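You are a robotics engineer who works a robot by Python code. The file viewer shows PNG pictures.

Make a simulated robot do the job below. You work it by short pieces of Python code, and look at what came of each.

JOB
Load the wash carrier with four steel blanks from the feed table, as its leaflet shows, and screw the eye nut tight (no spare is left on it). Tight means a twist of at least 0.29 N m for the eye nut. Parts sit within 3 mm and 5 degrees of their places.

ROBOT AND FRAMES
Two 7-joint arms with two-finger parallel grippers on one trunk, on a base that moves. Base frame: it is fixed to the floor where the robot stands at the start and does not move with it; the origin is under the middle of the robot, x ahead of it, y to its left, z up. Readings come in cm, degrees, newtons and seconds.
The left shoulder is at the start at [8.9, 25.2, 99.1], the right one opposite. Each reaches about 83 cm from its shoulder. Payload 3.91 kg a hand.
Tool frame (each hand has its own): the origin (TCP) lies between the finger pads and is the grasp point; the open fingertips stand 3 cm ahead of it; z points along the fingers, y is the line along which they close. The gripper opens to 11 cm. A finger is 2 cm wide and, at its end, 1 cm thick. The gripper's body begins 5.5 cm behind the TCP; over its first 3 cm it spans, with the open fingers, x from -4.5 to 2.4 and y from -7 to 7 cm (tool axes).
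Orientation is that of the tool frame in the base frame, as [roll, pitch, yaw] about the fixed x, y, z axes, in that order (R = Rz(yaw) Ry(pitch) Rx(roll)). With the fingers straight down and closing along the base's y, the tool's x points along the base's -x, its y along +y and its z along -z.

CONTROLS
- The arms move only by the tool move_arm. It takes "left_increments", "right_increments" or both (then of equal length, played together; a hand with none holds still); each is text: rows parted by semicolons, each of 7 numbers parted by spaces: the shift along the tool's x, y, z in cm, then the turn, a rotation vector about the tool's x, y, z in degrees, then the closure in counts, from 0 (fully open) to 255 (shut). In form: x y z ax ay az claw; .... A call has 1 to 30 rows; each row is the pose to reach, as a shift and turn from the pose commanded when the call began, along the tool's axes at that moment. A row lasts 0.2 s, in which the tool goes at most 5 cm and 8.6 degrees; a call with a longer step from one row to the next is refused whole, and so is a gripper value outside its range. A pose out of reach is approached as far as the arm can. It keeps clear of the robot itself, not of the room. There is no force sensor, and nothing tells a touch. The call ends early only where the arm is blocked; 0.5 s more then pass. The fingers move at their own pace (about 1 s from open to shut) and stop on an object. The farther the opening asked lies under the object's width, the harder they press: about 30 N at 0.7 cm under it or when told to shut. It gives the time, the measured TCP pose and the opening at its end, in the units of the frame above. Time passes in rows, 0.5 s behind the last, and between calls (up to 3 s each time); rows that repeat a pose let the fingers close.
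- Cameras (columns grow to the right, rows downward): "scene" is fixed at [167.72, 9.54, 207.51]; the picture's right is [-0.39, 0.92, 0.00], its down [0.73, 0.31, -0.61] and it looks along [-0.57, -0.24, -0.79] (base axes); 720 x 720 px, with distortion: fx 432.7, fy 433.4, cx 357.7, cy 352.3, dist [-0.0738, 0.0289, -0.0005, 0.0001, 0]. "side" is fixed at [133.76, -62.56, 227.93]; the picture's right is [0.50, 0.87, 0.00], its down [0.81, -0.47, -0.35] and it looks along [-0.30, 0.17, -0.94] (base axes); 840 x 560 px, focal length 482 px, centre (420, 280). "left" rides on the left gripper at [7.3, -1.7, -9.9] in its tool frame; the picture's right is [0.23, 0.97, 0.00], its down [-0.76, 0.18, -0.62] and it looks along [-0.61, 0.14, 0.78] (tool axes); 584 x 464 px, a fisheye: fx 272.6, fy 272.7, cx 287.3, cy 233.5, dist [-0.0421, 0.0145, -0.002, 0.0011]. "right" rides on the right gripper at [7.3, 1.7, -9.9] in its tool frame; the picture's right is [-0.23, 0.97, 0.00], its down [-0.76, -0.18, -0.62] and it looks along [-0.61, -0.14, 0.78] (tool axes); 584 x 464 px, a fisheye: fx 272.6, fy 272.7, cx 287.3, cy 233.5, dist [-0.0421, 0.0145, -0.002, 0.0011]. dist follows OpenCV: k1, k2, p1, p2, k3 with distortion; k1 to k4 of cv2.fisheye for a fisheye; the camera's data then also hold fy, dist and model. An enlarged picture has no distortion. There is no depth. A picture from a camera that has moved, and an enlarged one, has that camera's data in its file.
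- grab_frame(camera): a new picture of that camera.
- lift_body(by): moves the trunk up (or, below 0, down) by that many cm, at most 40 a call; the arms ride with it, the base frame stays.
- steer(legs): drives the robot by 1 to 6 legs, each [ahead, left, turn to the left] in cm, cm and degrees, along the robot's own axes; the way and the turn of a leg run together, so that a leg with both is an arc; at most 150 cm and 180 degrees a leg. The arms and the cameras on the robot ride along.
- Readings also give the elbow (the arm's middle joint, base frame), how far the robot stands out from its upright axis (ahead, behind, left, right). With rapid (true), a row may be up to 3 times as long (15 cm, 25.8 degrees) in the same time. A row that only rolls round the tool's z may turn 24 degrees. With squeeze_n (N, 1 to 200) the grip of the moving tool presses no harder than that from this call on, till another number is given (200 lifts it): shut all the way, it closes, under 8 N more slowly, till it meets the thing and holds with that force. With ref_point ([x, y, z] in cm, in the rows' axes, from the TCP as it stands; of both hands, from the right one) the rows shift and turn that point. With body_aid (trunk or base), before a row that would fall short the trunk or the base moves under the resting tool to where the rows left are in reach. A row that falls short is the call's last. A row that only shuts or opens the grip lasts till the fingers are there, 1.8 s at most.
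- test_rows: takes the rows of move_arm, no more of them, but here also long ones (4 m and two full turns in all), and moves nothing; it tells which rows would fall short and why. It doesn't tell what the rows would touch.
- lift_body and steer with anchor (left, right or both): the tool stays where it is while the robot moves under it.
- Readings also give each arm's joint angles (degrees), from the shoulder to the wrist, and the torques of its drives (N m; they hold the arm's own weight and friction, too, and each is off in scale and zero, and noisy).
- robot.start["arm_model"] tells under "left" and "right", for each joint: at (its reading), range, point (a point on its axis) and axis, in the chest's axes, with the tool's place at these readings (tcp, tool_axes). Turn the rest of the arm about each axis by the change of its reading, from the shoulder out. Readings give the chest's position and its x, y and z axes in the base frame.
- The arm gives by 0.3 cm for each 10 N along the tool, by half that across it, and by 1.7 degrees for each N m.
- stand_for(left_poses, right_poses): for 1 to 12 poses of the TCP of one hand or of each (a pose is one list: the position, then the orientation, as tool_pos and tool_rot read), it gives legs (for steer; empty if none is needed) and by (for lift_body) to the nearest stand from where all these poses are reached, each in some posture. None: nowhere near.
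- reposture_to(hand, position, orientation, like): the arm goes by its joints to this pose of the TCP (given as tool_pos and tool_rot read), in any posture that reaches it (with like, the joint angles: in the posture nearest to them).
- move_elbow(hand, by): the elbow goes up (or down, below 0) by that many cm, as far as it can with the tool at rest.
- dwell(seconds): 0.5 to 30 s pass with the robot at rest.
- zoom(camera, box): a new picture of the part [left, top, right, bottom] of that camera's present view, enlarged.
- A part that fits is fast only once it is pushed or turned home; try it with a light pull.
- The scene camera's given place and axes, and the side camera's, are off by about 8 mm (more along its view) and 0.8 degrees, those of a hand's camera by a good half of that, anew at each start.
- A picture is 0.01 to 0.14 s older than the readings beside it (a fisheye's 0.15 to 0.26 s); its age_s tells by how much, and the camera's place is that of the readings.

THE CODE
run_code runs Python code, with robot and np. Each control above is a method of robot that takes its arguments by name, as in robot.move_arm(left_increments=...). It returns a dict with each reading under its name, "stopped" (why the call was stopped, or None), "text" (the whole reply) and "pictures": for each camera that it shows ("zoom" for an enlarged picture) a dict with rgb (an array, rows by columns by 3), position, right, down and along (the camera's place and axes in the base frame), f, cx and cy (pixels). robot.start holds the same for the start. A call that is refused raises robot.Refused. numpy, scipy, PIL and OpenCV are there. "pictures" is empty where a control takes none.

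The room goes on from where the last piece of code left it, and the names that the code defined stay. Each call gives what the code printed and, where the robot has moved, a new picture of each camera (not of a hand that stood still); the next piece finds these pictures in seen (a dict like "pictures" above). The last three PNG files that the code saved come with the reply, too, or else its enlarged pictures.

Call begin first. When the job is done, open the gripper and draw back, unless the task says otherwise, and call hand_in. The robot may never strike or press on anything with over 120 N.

Request:
begin()

```text
The code runs in /workdir/runs/start0.
clock: 0.0
left_tool_pos: [40.76, 28.81, 103.16]
left_tool_rot: [180.0, 0.0, -180.0]
left_opening: 11.01
left_joint angles: [149.9, 58.9, -75.0, 115.3, 118.4, -115.2, 64.6]
left_joint torques: [13.27, -2.57, 6.85, -1.56, 0.07, 0.12, 0.05]
left_elbow: [26.62, 52.3, 107.55]
right_tool_pos: [31.81, -40.46, 103.65]
right_tool_rot: [-179.9, 0.1, 179.8]
right_opening: 11.02
right_joint angles: [59.7, 118.4, 7.0, 122.5, -49.9, 100.5, -147.9]
right_joint torques: [2.8, 10.58, 5.64, -3.89, -0.01, -0.12, 0.01]
right_elbow: [5.17, -54.33, 115.23]
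trunk travel left (down, up): [-25.0, 26.4]
robot x, y, heading: [-0.06, 0.18, -0.2]
stands out: [45.6, 32.1, 59.4, 62.3]
chest position: [7.32, -0.04, 100.2]
chest axes: [[0.8068, 0.0, -0.5908], [0.0, 1.0, 0.0], [0.5908, 0.0, 0.8068]]
at 0 s; pictures: scene, right, left, side
```

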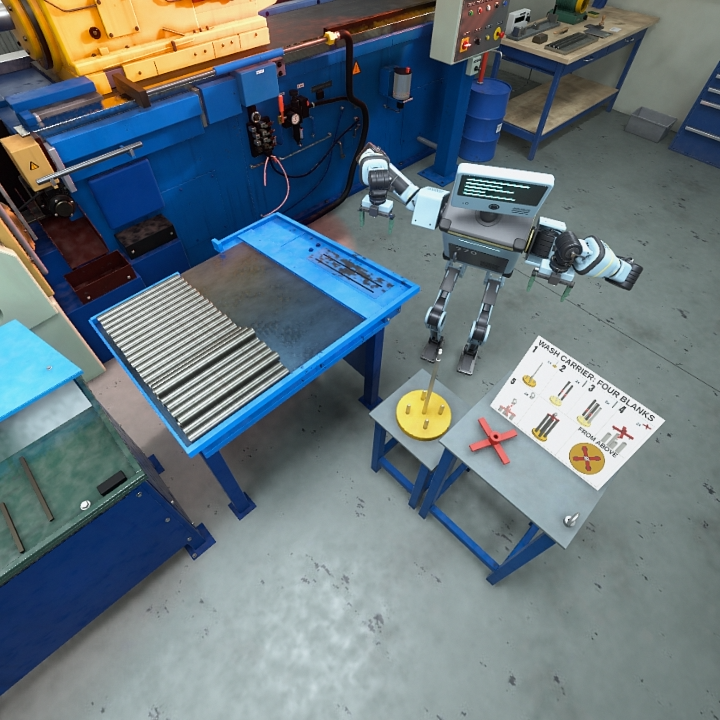

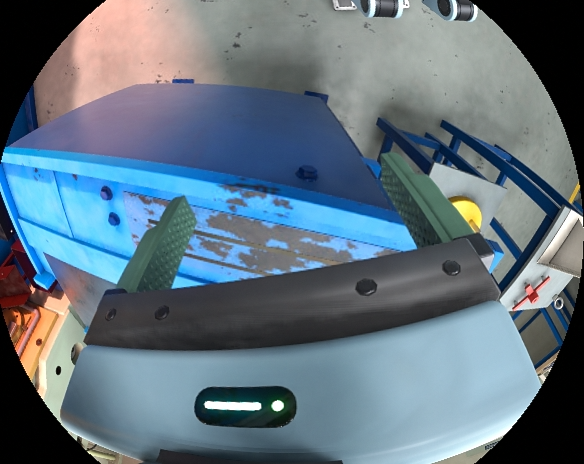

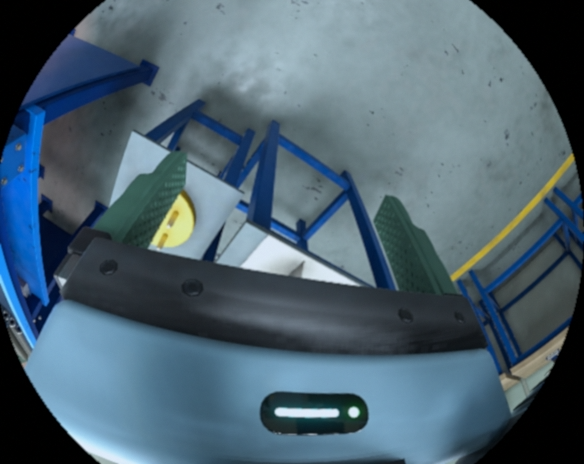

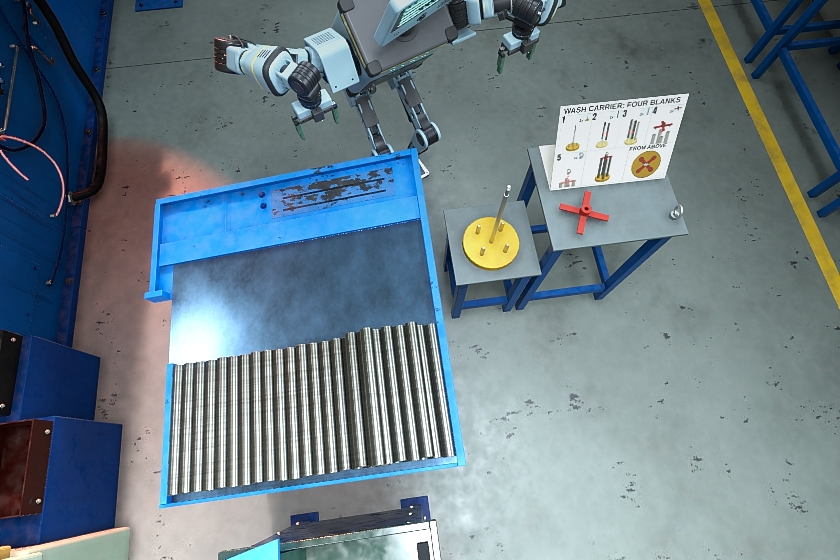

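```python
from PIL import Image
import cv2
def sv(p,name):
    Image.fromarray(p['rgb']).save(name)
print(robot.start.keys())
print(robot.start['arm_model'])
r=robot.zoom(camera='scene',box=[485,330,675,500]); sv(r['pictures']['zoom'],'z1.png')
print({k:v for k,v in r['pictures']['zoom'].items() if k!='rgb'})
r=robot.zoom(camera='side',box=[540,85,700,200]); sv(r['pictures']['zoom'],'z2.png')
r=robot.zoom(camera='scene',box=[370,335,530,495]); sv(r['pictures']['zoom'],'z3.png')
print(r['text'])
```

```text
dict_keys(['stopped', 'text', 'clock', 'left_tool_pos', 'left_tool_rot', 'left_opening', 'left_joint angles', 'left_joint torques', 'left_elbow', 'right_tool_pos', 'right_tool_rot', 'right_opening', 'right_joint angles', 'right_joint torques', 'right_elbow', 'trunk travel left (down, up)', 'robot x, y, heading', 'stands out', 'chest position', 'chest axes', 'pictures', 'arm_model'])
{'left': {'at': [149.87, 58.9, -75.0, 115.32, 118.45, -115.17, 64.6], 'range': [[-66.0, 170.0], [-23.0, 147.0], [-147.0, 147.0], [2.0, 144.0], [-164.0, 164.0], [-115.0, 115.0], [-172.0, 172.0]], 'point': [[2.0, 18.2, 0.0], [2.0, 25.2, 0.0], [4.59, 33.75, 4.46], [11.2, 52.2, 17.4], [12.76, 45.85, 25.33], [14.05, 28.78, 37.3], [17.3, 28.78, 32.86]], 'axis': [[0.0, -1.0, 0.0], [-0.8649, 0.0, 0.5019], [-0.2592, -0.8563, -0.4467], [0.9467, -0.1337, -0.2931], [-0.062, 0.8172, -0.573], [-0.7289, -0.4293, -0.5333], [-0.5907, 0.0006, 0.8069]], 'slides': [False, False, False, False, False, False, False], 'tcp': [25.28, 28.77, 21.97], 'tool_axes': [[-0.8069, -0.0004, -0.5907], [0.0, 1.0, -0.0007], [0.5907, -0.0006, -0.8069]]}, 'right': {'at': [59.75, 118.37, 7.04, 122.46, -49.91, 100.51, -147.88], 'range': [[-66.0, 170.0], [-23.0, 147.0], [-147.0, 147.0], [2.0, 144.0], [-164.0, 164.0], [-115.0, 115.0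], [-172.0, 172.0]], 'point': [[2.0, -18.2, 0.0], [2.0, -25.2, 0.0], [-2.1, -33.98, 2.39], [-10.44, -54.31, 10.7], [-5.28, -51.32, 19.08], [6.49, -40.43, 32.46], [9.75, -40.42, 28.03]], 'axis': [[0.0, -1.0, 0.0], [-0.5038, 0.0, -0.8638], [-0.4105, -0.8799, 0.2394], [-0.816, 0.4717, 0.3341], [0.5637, 0.5213, 0.6407], [-0.4275, 0.8478, -0.3137], [0.592, 0.0004, -0.8059]], 'slides': [False, False, False, False, False, False, False], 'tcp': [17.74, -40.42, 17.15], 'tool_axes': [[-0.8059, 0.0017, -0.592], [0.0012, 1.0, 0.0013], [0.592, 0.0004, -0.8059]]}}
{'position': array([167.72,   9.54, 207.51]), 'right': array([-0.3888,  0.9213,  0.    ]), 'down': array([ 0.7268,  0.3067, -0.6145]), 'along': array([-0.5662, -0.239 , -0.7889]), 'f': 1545.0, 'cx': -457.6, 'cy': 126.9, 'age_s': 0.035}
4.41 times; it has an f, cx and cy of its own
at 0 s; pictures: z1.png, z2.png, z3.png
```

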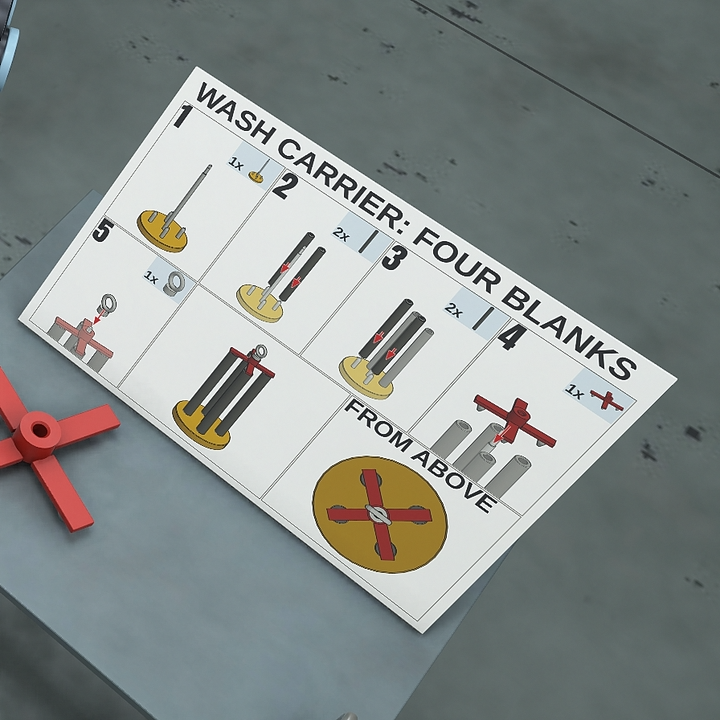

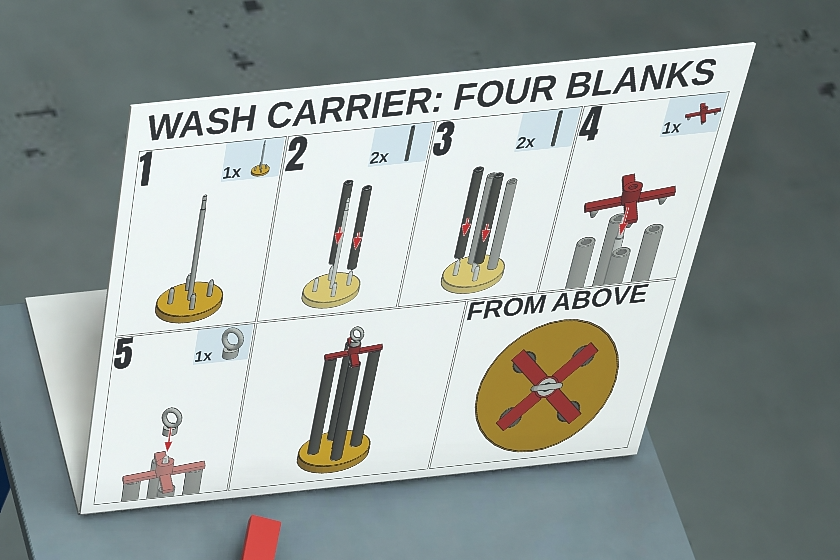

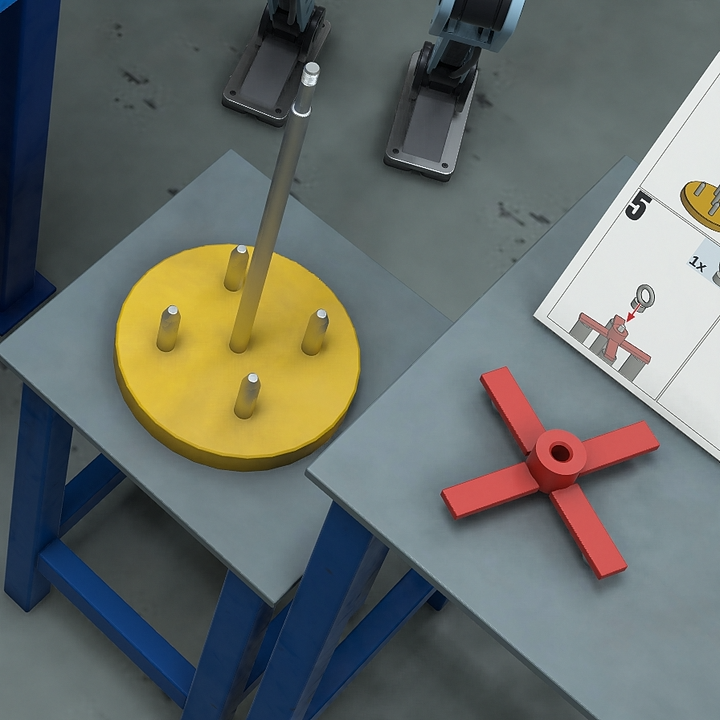

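```python
r=robot.zoom(camera='side',box=[550,110,630,195]); sv(r['pictures']['zoom'],'z1.png');print(r['text'])
r=robot.zoom(camera='side',box=[610,100,690,185]); sv(r['pictures']['zoom'],'z2.png')
r=robot.zoom(camera='scene',box=[80,250,310,480]); sv(r['pictures']['zoom'],'z3.png')
```

```text
6.59 times; it has an f, cx and cy of its own
at 0 s; pictures: z1.png, z2.png, z3.png
```

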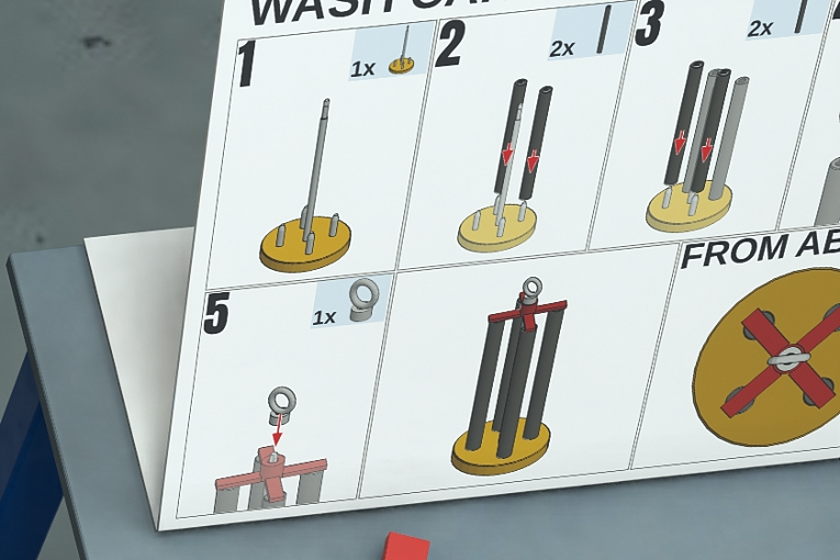

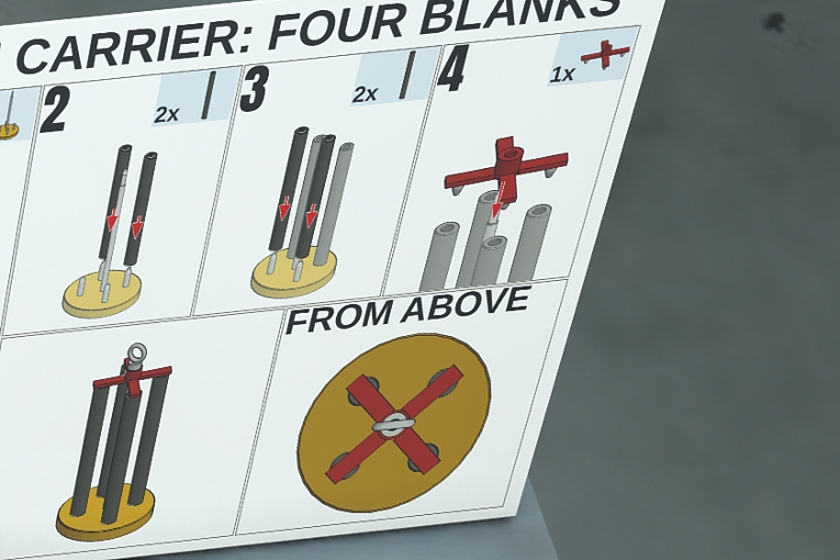

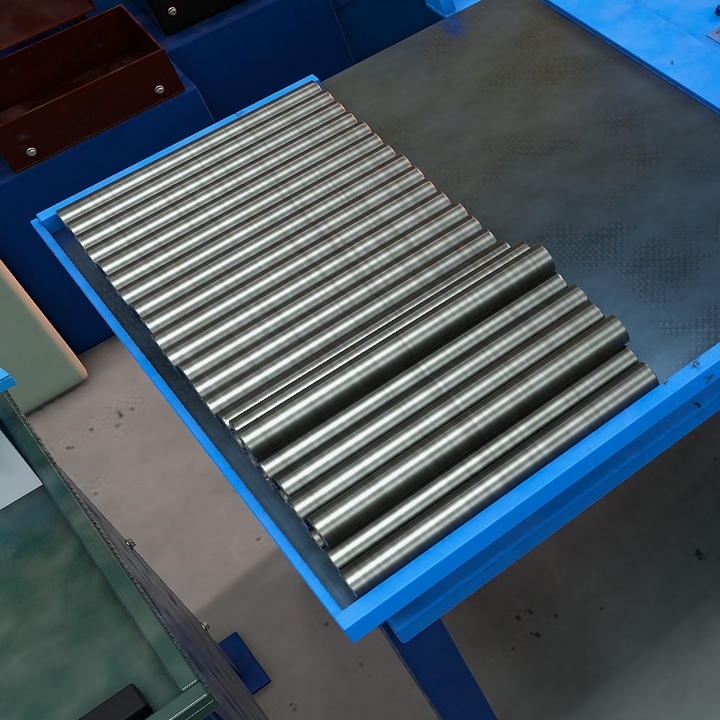

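```python
Z={}
def zm(cam,box,name):
    r=robot.zoom(camera=cam,box=box); p=r['pictures']['zoom']; sv(p,name+'.png'); Z[name]=p; return p
zm('scene',[130,360,220,450],'z1')
zm('side',[320,300,470,400],'z2')
zm('side',[320,400,470,500],'z3')
```

```text
at 0 s; pictures: z1.png, z2.png, z3.png
```

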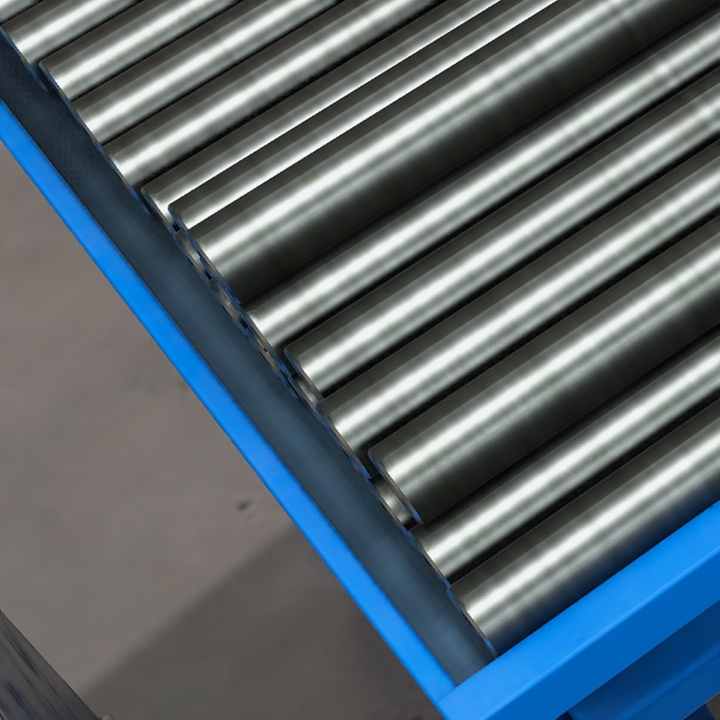

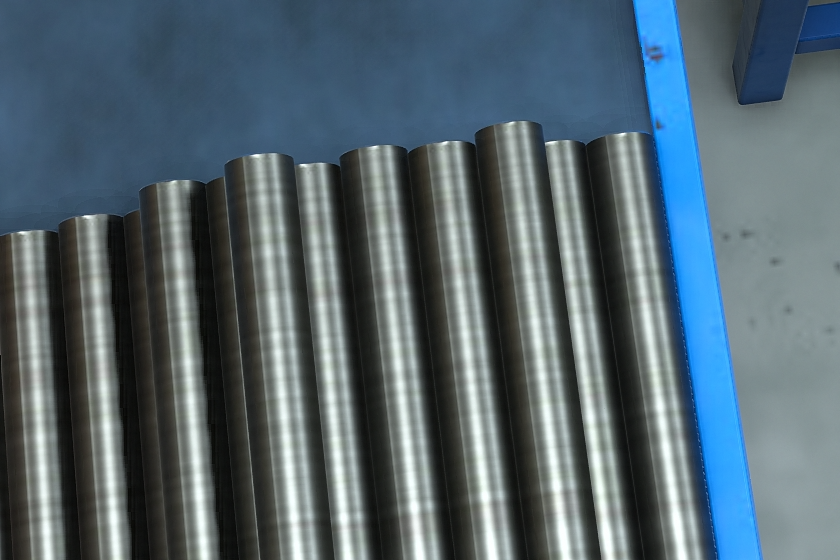

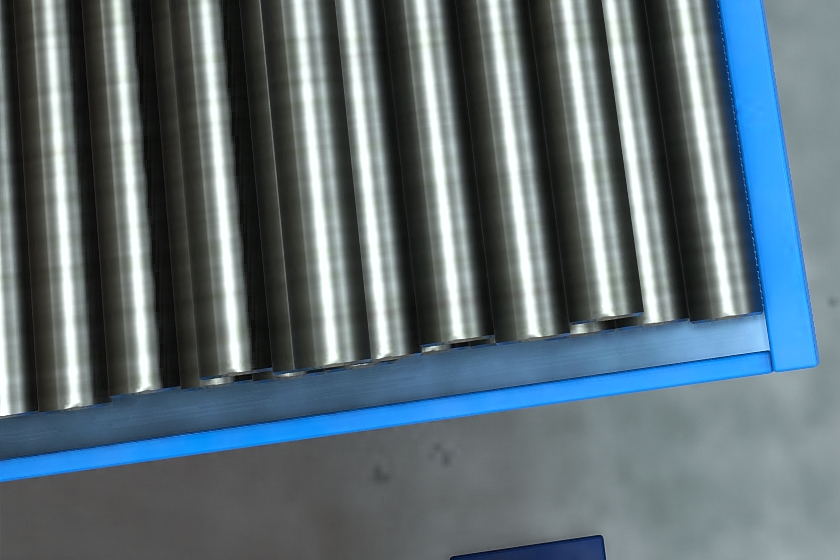

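```python
from scipy.spatial.transform import Rotation as Rot
def ray(p,u,v):
    f=p['f']; fy=p.get('fy',f)
    if 'dist' in p and p['dist'] is not None:
        K=np.array([[f,0,p['cx']],[0,fy,p['cy']],[0,0,1.]]); D=np.array(p['dist'],float)
        pt=np.array([[[u,v]]],float)
        if 'fish' in str(p.get('model','')):
            x,y=cv2.fisheye.undistortPoints(pt,K,D[:4])[0,0]
        else:
            x,y=cv2.undistortPoints(pt,K,D)[0,0]
    else:
        x=(u-p['cx'])/f; y=(v-p['cy'])/fy
    d=np.array(p['along'])+x*np.array(p['right'])+y*np.array(p['down'])
    return np.array(p['position'],float), d/np.linalg.norm(d)
def proj(p,X):
    X=np.atleast_2d(np.array(X,float))-np.array(p['position'])
    c=np.stack([X@np.array(p['right']),X@np.array(p['down']),X@np.array(p['along'])],1)
    f=p['f']; fy=p.get('fy',f)
    K=np.array([[f,0,p['cx']],[0,fy,p['cy']],[0,0,1.]])
    if 'dist' in p and p['dist'] is not None:
        D=np.array(p['dist'],float)
        if 'fish' in str(p.get('model','')):
            r=np.hypot(c[:,0],c[:,1]); th=np.arctan2(r,c[:,2]); td=th*(1+D[0]*th**2+D[1]*th**4+D[2]*th**6+D[3]*th**8)
            return np.stack([p['cx']+f*td*c[:,0]/np.maximum(r,1e-9),p['cy']+fy*td*c[:,1]/np.maximum(r,1e-9)],1)
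        return cv2.projectPoints(c.reshape(-1,1,3),np.zeros(3),np.zeros(3),K,D)[0].reshape(-1,2)
    return np.stack([p['cx']+f*c[:,0]/c[:,2],p['cy']+fy*c[:,1]/c[:,2]],1)
def tri(*rays):
    A=np.zeros((3,3));b=np.zeros(3)
    for o,d in rays:
        M=np.eye(3)-np.outer(d,d);A+=M;b+=M@o
    X=np.linalg.solve(A,b)
    return X,[round(float(np.linalg.norm((np.eye(3)-np.outer(d,d))@(X-o))),2) for o,d in rays]
def onz(r,z):
    o,d=r; return o+d*(z-o[2])/d[2]
np.set_printoptions(precision=2,suppress=True)
for k,p in robot.start['pictures'].items(): print(k,{a:b for a,b in p.items() if a!='rgb'})
zm('scene',[375,340,475,440],'c_sc')
zm('side',[430,175,565,265+20],'c_si')
zm('side',[550,170,700,250],'s_si')
```

```text
scene {'position': array([167.72,   9.54, 207.51]), 'right': array([-0.39,  0.92,  0.  ]), 'down': array([ 0.73,  0.31, -0.61]), 'along': array([-0.57, -0.24, -0.79]), 'f': 432.7, 'cx': 357.7, 'cy': 352.3, 'fy': 433.4, 'dist': array([-0.07,  0.03, -0.  ,  0.  ,  0.  ]), 'model': 'radial', 'age_s': 0.035}
right {'position': array([ 24.47, -38.74, 113.43]), 'right': array([0.23, 0.97, 0.  ]), 'down': array([ 0.76, -0.18,  0.62]), 'along': array([ 0.61, -0.14, -0.78]), 'f': 272.6, 'cx': 287.3, 'cy': 233.5, 'fy': 272.7, 'dist': array([-0.04,  0.01, -0.  ,  0.  ]), 'model': 'fisheye', 'age_s': 0.253}
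left {'position': array([ 33.46,  27.12, 112.97]), 'right': array([-0.23,  0.97, -0.  ]), 'down': array([0.76, 0.18, 0.62]), 'along': array([ 0.61,  0.14, -0.78]), 'f': 272.6, 'cx': 287.3, 'cy': 233.5, 'fy': 272.7, 'dist': array([-0.04,  0.01, -0.  ,  0.  ]), 'model': 'fisheye', 'age_s': 0.175}
side {'position': array([133.76, -62.56, 227.93]), 'right': array([0.5 , 0.87, 0.  ]), 'down': array([ 0.81, -0.47, -0.35]), 'along': array([-0.3 ,  0.17, -0.94]), 'f': 481.9, 'cx': 420.0, 'cy': 280.0, 'age_s': 0.023}
at 0 s; pictures: c_sc.png, c_si.png, s_si.png
```

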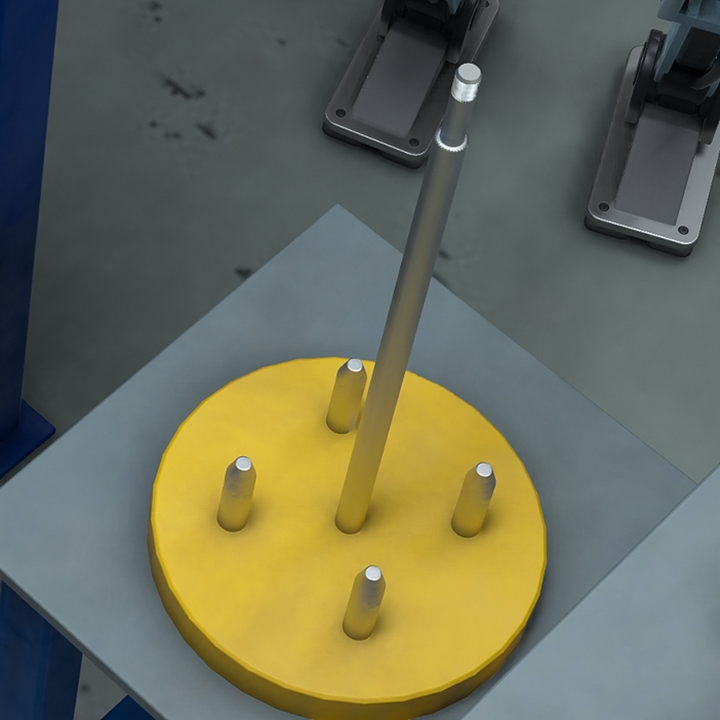

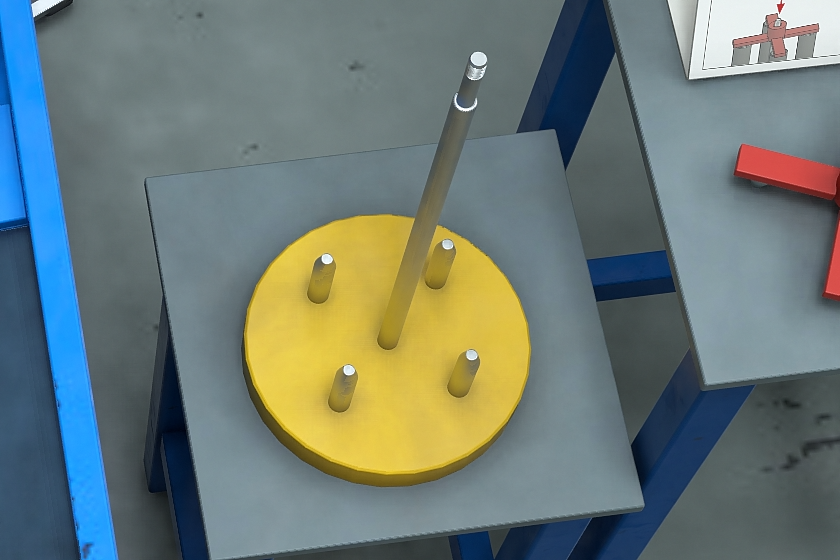

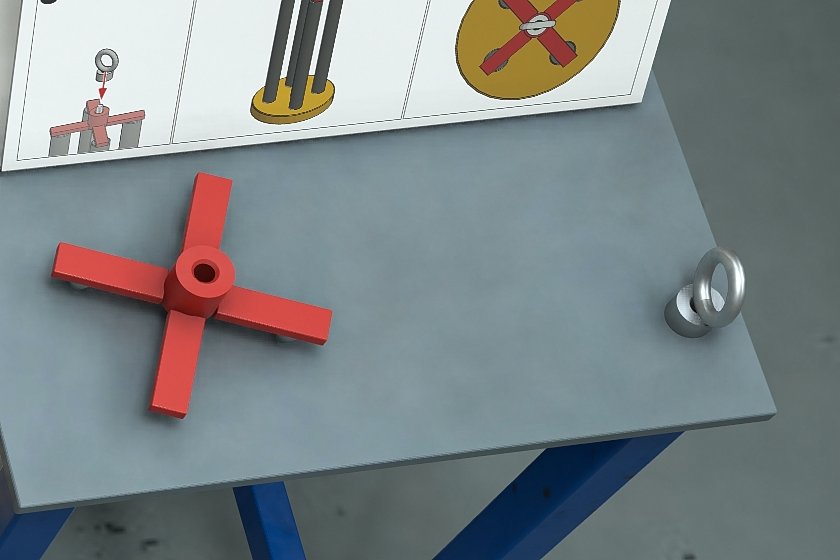

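```python
a,b=Z['c_sc'],Z['c_si']
pairs={'posttop':((468,73),(478,59)),'shoulder':((452,141),(465,103)),'pegA':((355,366),(326,259)),'pegB':((484,469),(447,244)),'pegC':((373,573),(472,355)),'pegD':((244,464),(348,370)),'postbase':((350,521),(388,340)),'tabcornerA':((338,205),(146,179))}
for k,(u,v) in pairs.items(): print(k,*tri(ray(a,*u),ray(b,*v)))
zm('scene',[455,400,545,490],'s_sc')
zm('scene',[530,480,610,560],'n_sc')
zm('scene',[170,255,300,385],'t_sc')
S0=robot.start['pictures']
for k,(u,v) in {'feed corner near-left':((419,289),(416,150)),'feed far-left':((190,454),(465,464)),'feed far right':((89,320),(161,505)),'feed near right':((277,213),(156,200)),'t2 a':((568,548),(688,234)),'t2 b':((440,441),(553,250)), 'leaf tl':((538,336),(560,107)),'leaf tr':((665,420),(689,94)),'leaf bl':((490,405),(550,190)),'leaf br':((599,490),(666,178))}.items(): print(k,*tri(ray(S0['scene'],*u),ray(S0['side'],*v)))
```

```text
posttop [79.48  0.52 99.27] [0.48, 0.48]
shoulder [79.56  0.53 94.29] [0.53, 0.53]
pegA [73.86 -2.2  65.6 ] [0.48, 0.48]
pegB [77.41  6.1  65.71] [0.41, 0.41]
pegC [85.92  2.54 66.11] [0.42, 0.42]
pegD [82.29 -5.75 65.94] [0.49, 0.49]
postbase [79.97  0.14 60.26] [0.45, 0.45]
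tabcornerA [57.53 -7.35 56.79] [0.58, 0.58]
feed corner near-left [ 50.19 -15.56  93.91] [0.62, 0.62]
feed far-left [140.06 -53.09  97.21] [0.73, 0.73]
feed far right [ 108.84 -126.67   88.95] [0.97, 0.97]
feed near right [ 15.8  -98.52  83.25] [1.31, 1.31]
t2 a [117.35  53.02  78.77] [0.29, 0.29]
t2 b [99.09  9.45 78.98] [0.3, 0.3]
leaf tl [ 65.82  27.99 104.24] [0.27, 0.27]
leaf tr [ 82.75  65.9  104.68] [0.0, 0.0]
leaf bl [79.96 21.55 79.97] [0.31, 0.31]
leaf br [96.97 59.46 80.43] [0.07, 0.07]
at 0 s; pictures: s_sc.png, n_sc.png, t_sc.png
```

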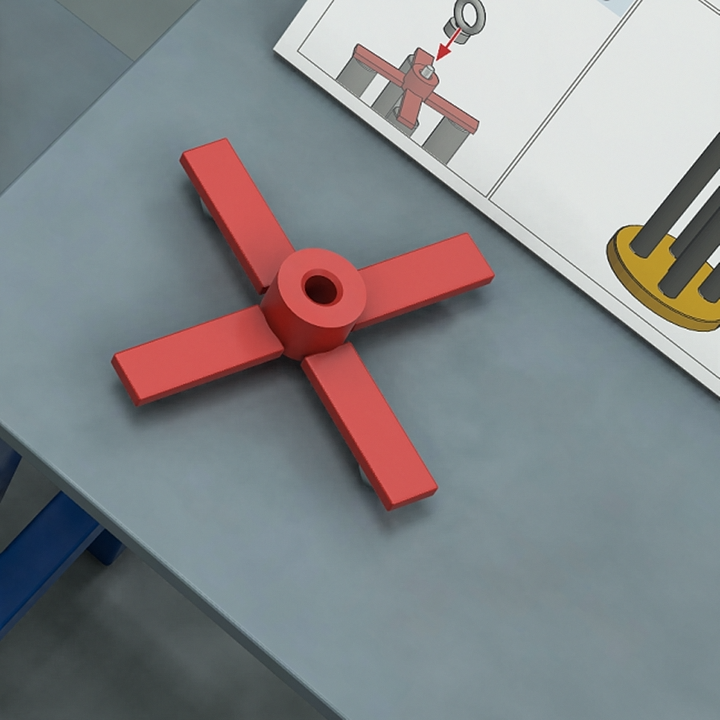

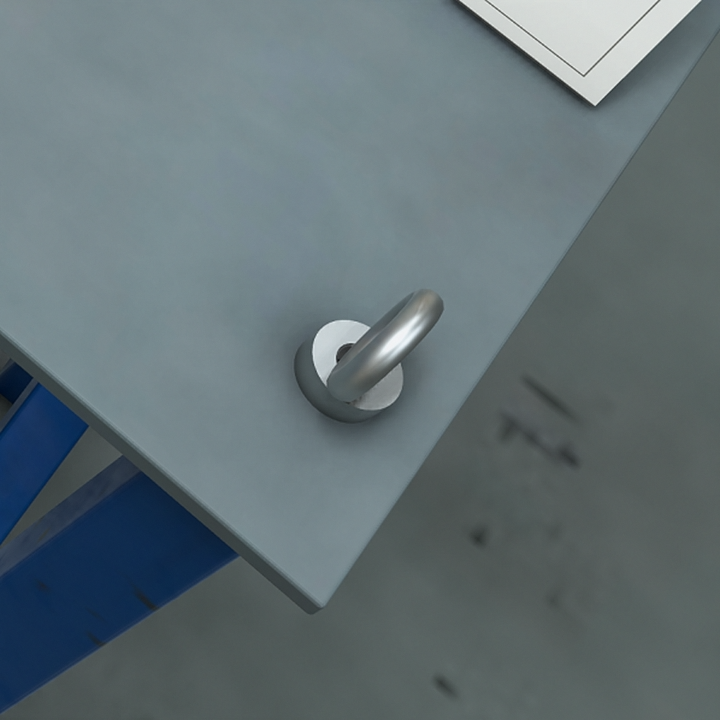

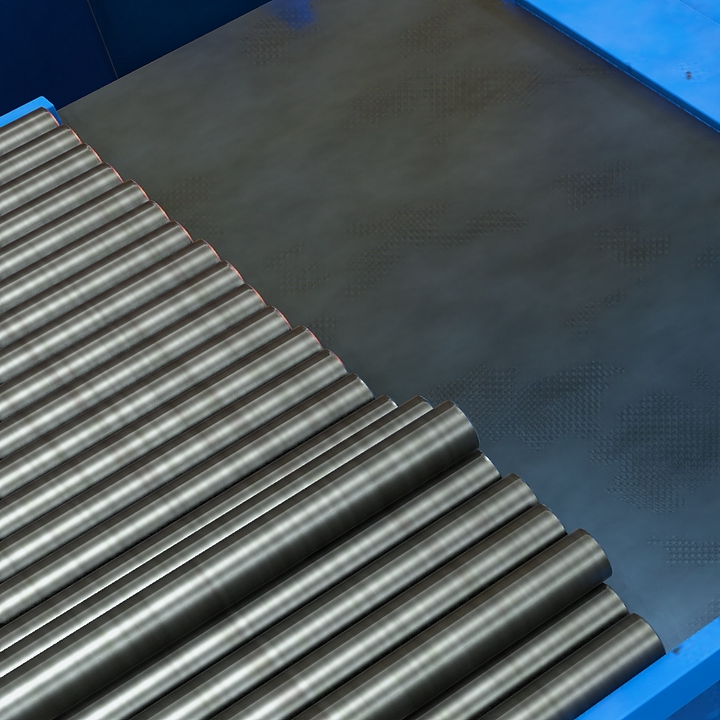

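```python
TH=np.radians(-22.7)
U=np.array([np.cos(TH),np.sin(TH),0]);V=np.array([-np.sin(TH),np.cos(TH),0]);W=np.array([0,0,1.])
def uv(X): X=np.array(X,float); return np.stack([X@U,X@V,X@W],-1)
def xy(u,v,z=0): return u*U+v*V+z*W
for k,pt in {'yellow top':(706,0),'yellow end':(838,290),'rack leg1':(750,62),'rack leg2':(815,222),'t2 leg':(598,298),'t2 leg b':(520,308),'stool leg':(455,317),'bath foot':(428,497)}.items(): print(k,uv(onz(ray(S0['side'],*pt),0)))
for k,pt in {'feed leg':(240,517),'feed leg2':(372,405),'t2 leg':(492,583),'bath foot':(215,542),'bath':(0,695),'cabinet':(670,148),'br':(719,719),'r':(719,400),'bottom':(360,719)}.items(): print(k,uv(onz(ray(S0['scene'],*pt),0)))
def T2(n1,p1,n2,p2):
    X,e=tri(ray(Z[n1],*p1),ray(Z[n2],*p2)); return uv(X),e
print('spider hole',T2('s_sc',(321,287),'s_si',(205,271)))
print('nut base top',T2('n_sc',(358,365),'s_si',(700,304)))
for p1,p2 in [((205,145),(61,260)),((481,257),(215,177)),((413,498),(328,326)),((127,376),(168,410))]: print('arm',T2('s_sc',p1,'s_si',p2))
print('t2 corner',T2('n_sc',(318,607),'s_si',(776,410)))
for p1,p2 in [((465,412),(259,154)),((593,540),(508,122)),((523,484),(374,146)),((550,515),(442,141)),((652,624),(620,133))]: print('tube near end',T2('t_sc',p1,'z2',p2))
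for p1,p2 in [((205,255),(328,365)),((392,475),(606,316)),((305,367),(456,341))]: print('tube far end',T2('z1',p1,'z3',p2))
# top-down overview
def topdown(p,z,u0=-60,u1=240,v0=-120,v1=220,s=3):
    uu,vv=np.meshgrid(np.arange(u0,u1,1/s),np.arange(v0,v1,1/s),indexing='ij')
    X=uu.reshape(-1,1)*U+vv.reshape(-1,1)*V+z*W
    px=proj(p,X).astype(np.float32).reshape(uu.shape+(2,))
    return cv2.remap(p['rgb'],px[...,0],px[...,1],cv2.INTER_LINEAR)
Image.fromarray(topdown(S0['side'],0)).save('td1.png')
Image.fromarray(topdown(S0['scene'],0)).save('td2.png')
zm('side',[660,0,840,240],'z9')
```

```text
yellow top [-102.27  211.53   -0.  ]
yellow end [ 96.32 211.48   0.  ]
rack leg1 [-49.68 220.99   0.  ]
rack leg2 [ 58.58 215.65   0.  ]
t2 leg [84.94 91.32  0.  ]
t2 leg b [85.04 51.81  0.  ]
stool leg [85.46 19.28 -0.  ]
bath foot [163.68  -4.71   0.  ]
feed leg [147.1  -10.36   0.  ]
feed leg2 [58.19 -9.9   0.  ]
t2 leg [85.39 90.45  0.  ]
bath foot [162.24  -8.96   0.  ]
bath [254.6  -18.84   0.  ]
cabinet [-376.01   -7.05   -0.  ]
br [ 63.18 178.23  -0.  ]
r [-87.35 130.08   0.  ]
bottom [159.35  83.2    0.  ]
spider hole (array([76.65, 59.53, 84.62]), [0.2, 0.2])
nut base top (array([81.26, 90.56, 80.9 ]), [0.09, 0.09])
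arm (array([73.56, 52.03, 82.56]), [0.39, 0.39])
arm (array([68.94, 63.08, 81.74]), [0.16, 0.16])
arm (array([80.13, 67.09, 82.09]), [0.11, 0.11])
arm (array([84.32, 56.06, 82.4 ]), [0.28, 0.28])
t2 corner (array([88.43, 93.66, 79.65]), [0.23, 0.23])
tube near end (array([111.85, -16.12, 101.32]), [0.99, 0.99])
tube near end (array([111.67,  -4.  , 100.01]), [0.79, 0.79])
tube near end (array([111.85, -10.66,  99.46]), [0.81, 0.81])
tube near end (array([112.22,  -7.33,  99.89]), [0.74, 0.74])
tube near end (array([112.2 ,   1.53,  97.59]), [0.87, 0.87])
tube far end (array([147.04, -16.27, 102.11]), [0.83, 0.83])
tube far end (array([146.69,  -3.98, 100.71]), [0.76, 0.76])
tube far end (array([146.75, -10.69, 100.23]), [0.87, 0.87])
at 0 s; pictures: td1.png, td2.png, z9.png
```

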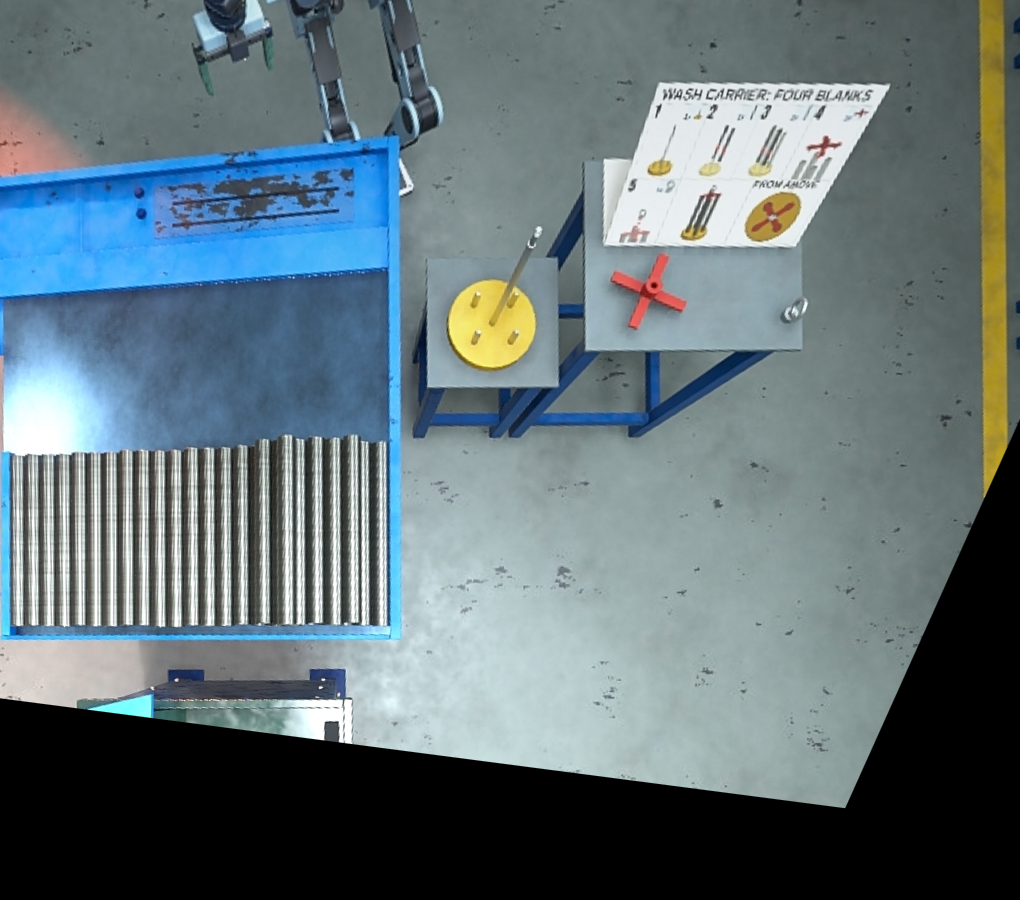

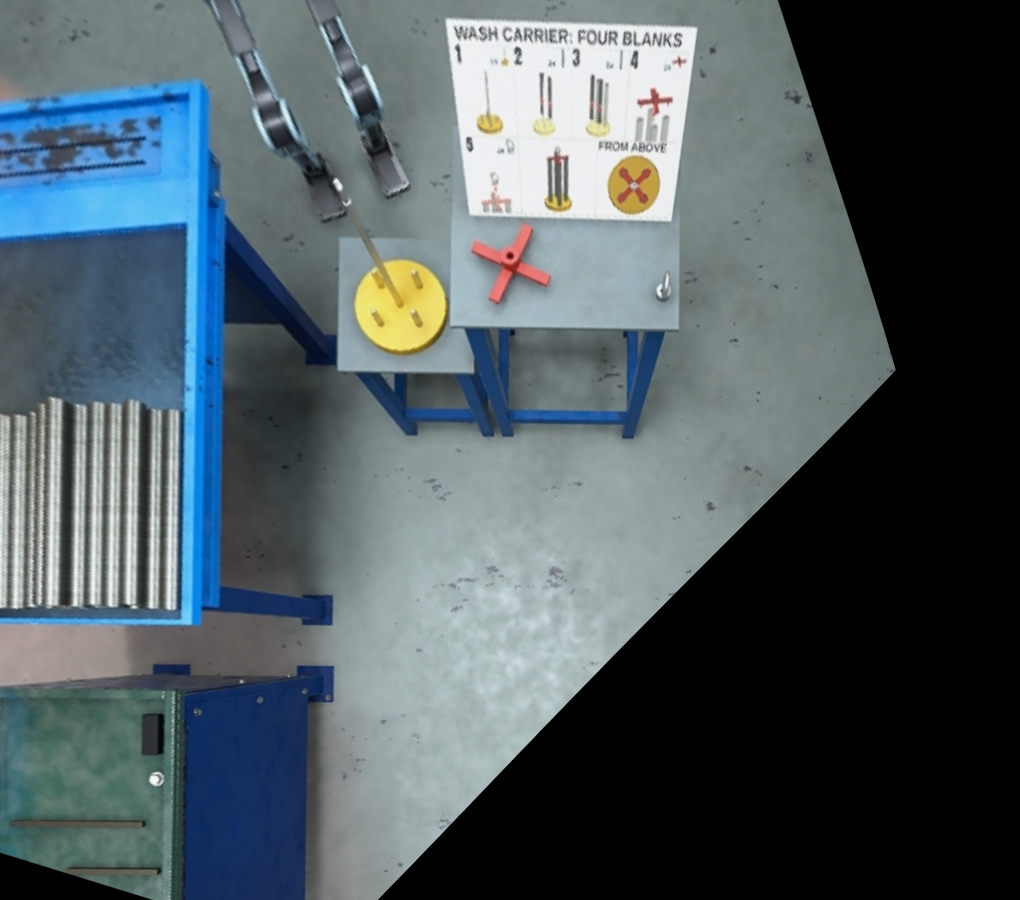

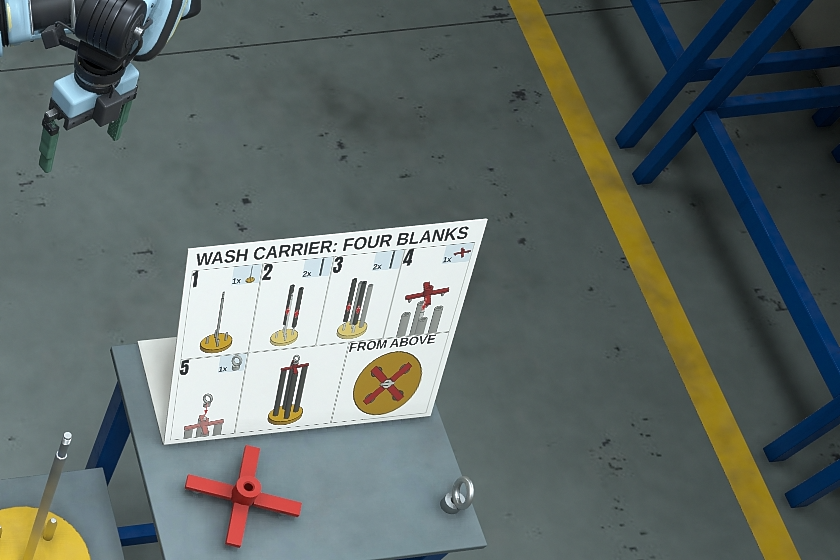

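```python
ST=dict(robot.start)
def upd(r):
    for k,v in r.items():
        if k not in('pictures',): ST[k]=v
    if r.get('stopped'): print('STOPPED:',r['stopped'])
    return r
def base_uv():
    x,y,h=ST['robot x, y, heading']; p=uv([x,y,0]); return p[0],p[1],(h+22.7+180)%360-180
def leg_to(u,v,h=None,frm=None):
    # straight translation, then separate turn (h in uv-frame degrees)
    u0,v0,h0=frm or base_uv()
    a=np.radians(h0); d=np.array([u-u0,v-v0])
    legs=[]
    ah=d@[np.cos(a),np.sin(a)]; le=d@[-np.sin(a),np.cos(a)]
    n=int(np.ceil(np.hypot(ah,le)/145))
    if np.hypot(ah,le)>0.3: legs+= [[float(ah/n),float(le/n),0.]]*n
    if h is not None:
        dh=(h-h0+180)%360-180
        if abs(dh)>0.3: legs.append([0.,0.,float(dh)])
    return legs
def go(u,v,h=None):
    r=upd(robot.steer(legs=leg_to(u,v,h))); print('base uv',np.round(base_uv(),1)); return r
r=go(-30,15); r=go(-30,110,-90)
print(r['text'])
```

```text
base uv [-30.1  15.   22.7]
base uv [-29.8 109.6 -88.3]
clock: 15.7
left_tool_pos: [27.17, 64.27, 103.08]
left_tool_rot: [-180.0, 0.0, 69.0]
left_opening: 11.01
left_joint angles: [149.9, 58.9, -75.0, 115.3, 118.4, -115.2, 64.6]
left_joint torques: [13.19, -2.69, 7.26, -1.22, 0.0, 0.18, 0.06]
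left_elbow: [53.89, 68.91, 107.89]
right_tool_pos: [-34.3, 97.45, 103.6]
right_tool_rot: [179.9, 0.1, 68.9]
right_opening: 11.02
right_joint angles: [59.8, 118.3, 7.0, 122.5, -49.9, 100.5, -147.9]
right_joint torques: [2.16, 11.49, 5.89, -4.13, 0.04, -0.11, 0.0]
right_elbow: [-37.74, 127.22, 115.06]
trunk travel left (down, up): [-25.0, 26.4]
robot x, y, heading: [14.75, 112.6, -111.0]
stands out: [45.6, 32.1, 59.4, 62.4]
chest position: [12.32, 105.67, 100.3]
chest axes: [[-0.2897, -0.7531, -0.5908], [0.9333, -0.3591, 0.0001], [-0.2122, -0.5513, 0.8069]]
at 16 s; pictures: scene, right, left, side
```

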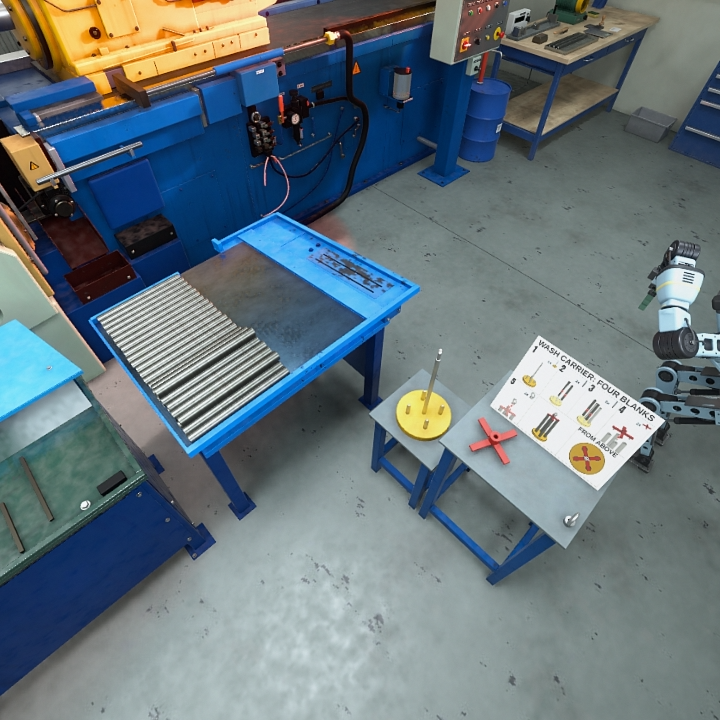

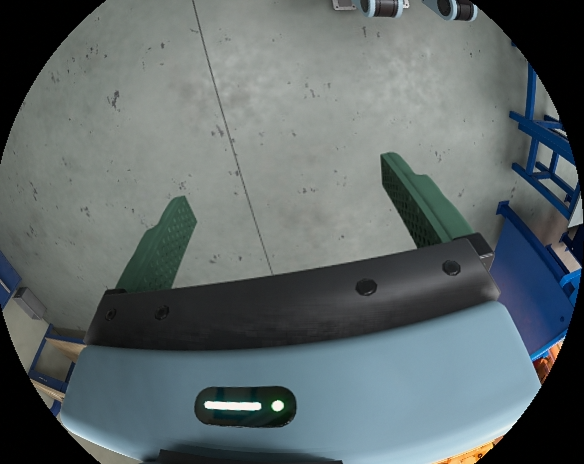

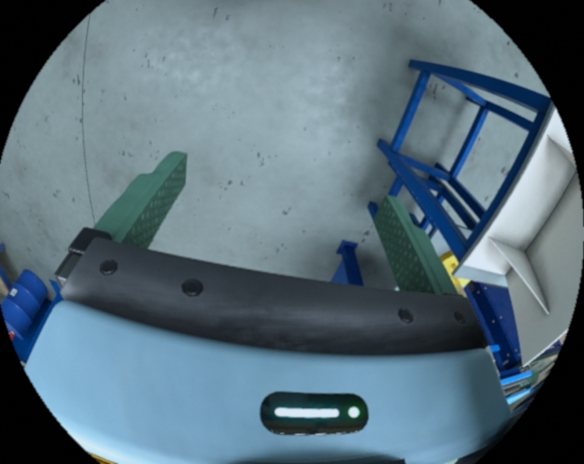

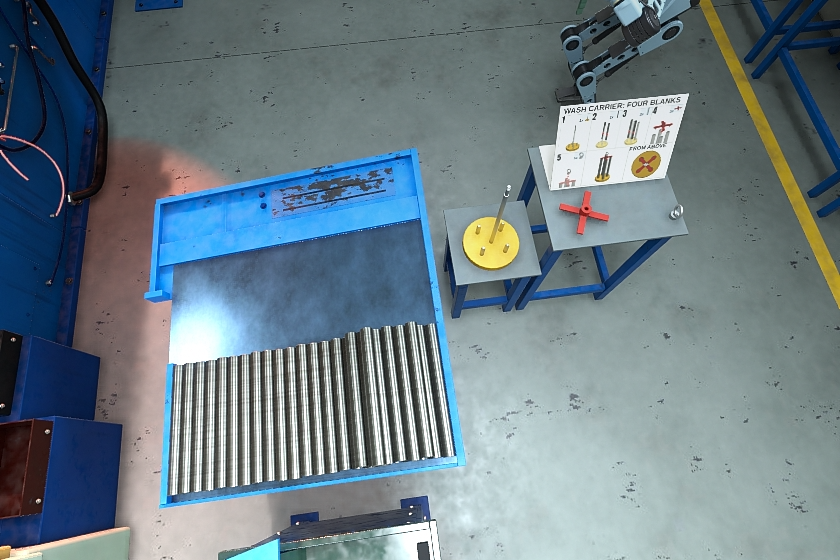

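```python
r=go(-30,155,-90); r=go(60,155)
print(ST['left_tool_pos'],uv(ST['left_tool_pos']))
```

```text
base uv [-29.8 154.9 -90.2]
base uv [ 60.2 153.8 -91.1]
[125.45, 70.15, 103.08] [ 88.66 113.13 103.08]
at 27 s; pictures: scene, right, left, side
```

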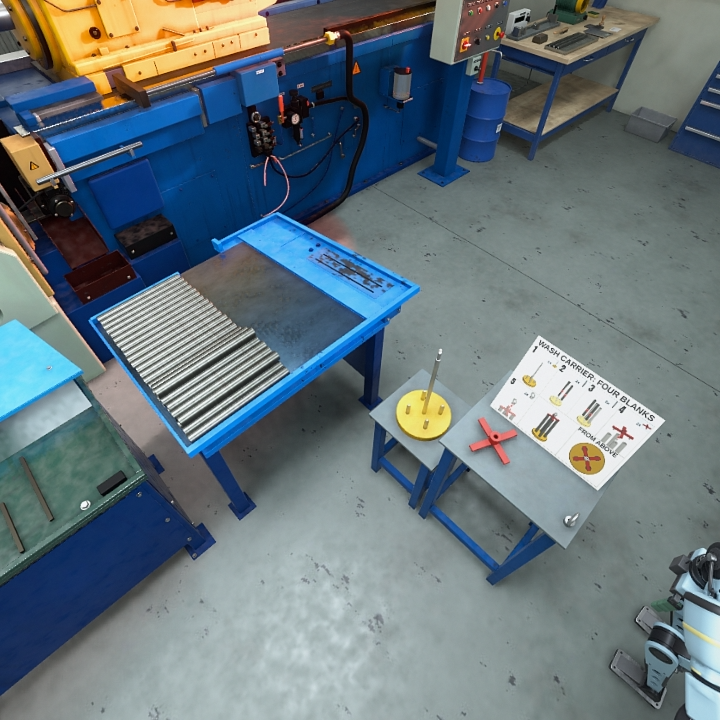

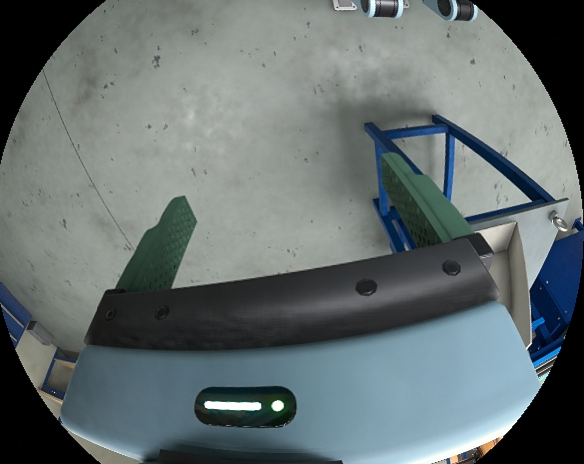

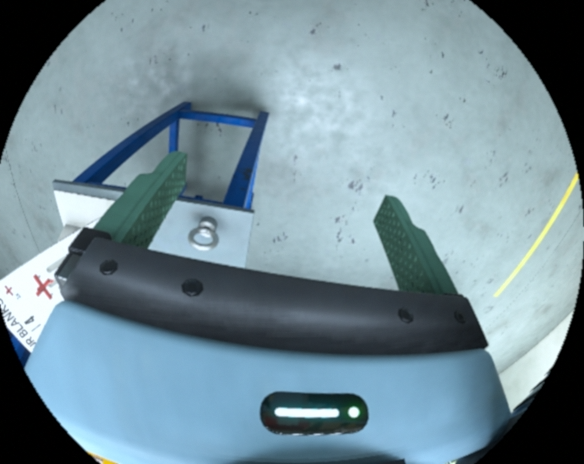

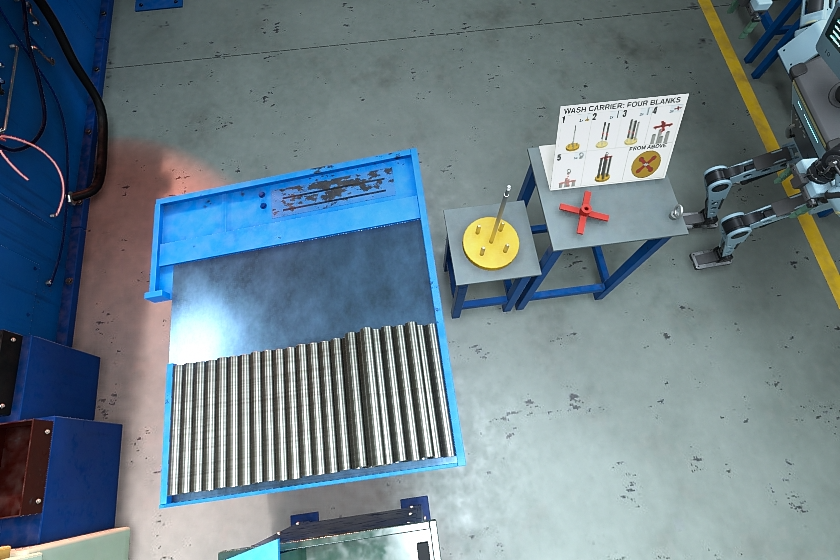

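```python
r=go(140,153,-90)
print(r['text'])
```

```text
base uv [139.8 153.7 -90.2]
clock: 34.8
left_tool_pos: [198.93, 38.89, 103.06]
left_tool_rot: [-179.9, 0.0, 67.3]
left_opening: 11.01
left_joint angles: [149.9, 58.9, -75.0, 115.3, 118.4, -115.2, 64.6]
left_joint torques: [13.5, -2.76, 7.17, -1.81, 0.05, 0.16, -0.09]
left_elbow: [225.97, 42.88, 107.97]
right_tool_pos: [138.84, 74.01, 103.65]
right_tool_rot: [-179.9, 0.1, 67.0]
right_opening: 11.02
right_joint angles: [59.7, 118.4, 7.0, 122.5, -49.9, 100.5, -147.9]
right_joint torques: [2.26, 11.19, 6.09, -3.96, -0.01, -0.12, -0.03]
right_elbow: [136.07, 104.06, 115.09]
trunk travel left (down, up): [-25.0, 26.4]
robot x, y, heading: [188.31, 87.78, -112.9]
stands out: [45.6, 32.1, 59.5, 62.3]
chest position: [185.4, 80.82, 100.16]
chest axes: [[-0.3138, -0.7433, -0.5908], [0.9213, -0.3887, -0.0003], [-0.2294, -0.5445, 0.8068]]
at 35 s; pictures: scene, right, left, side
```

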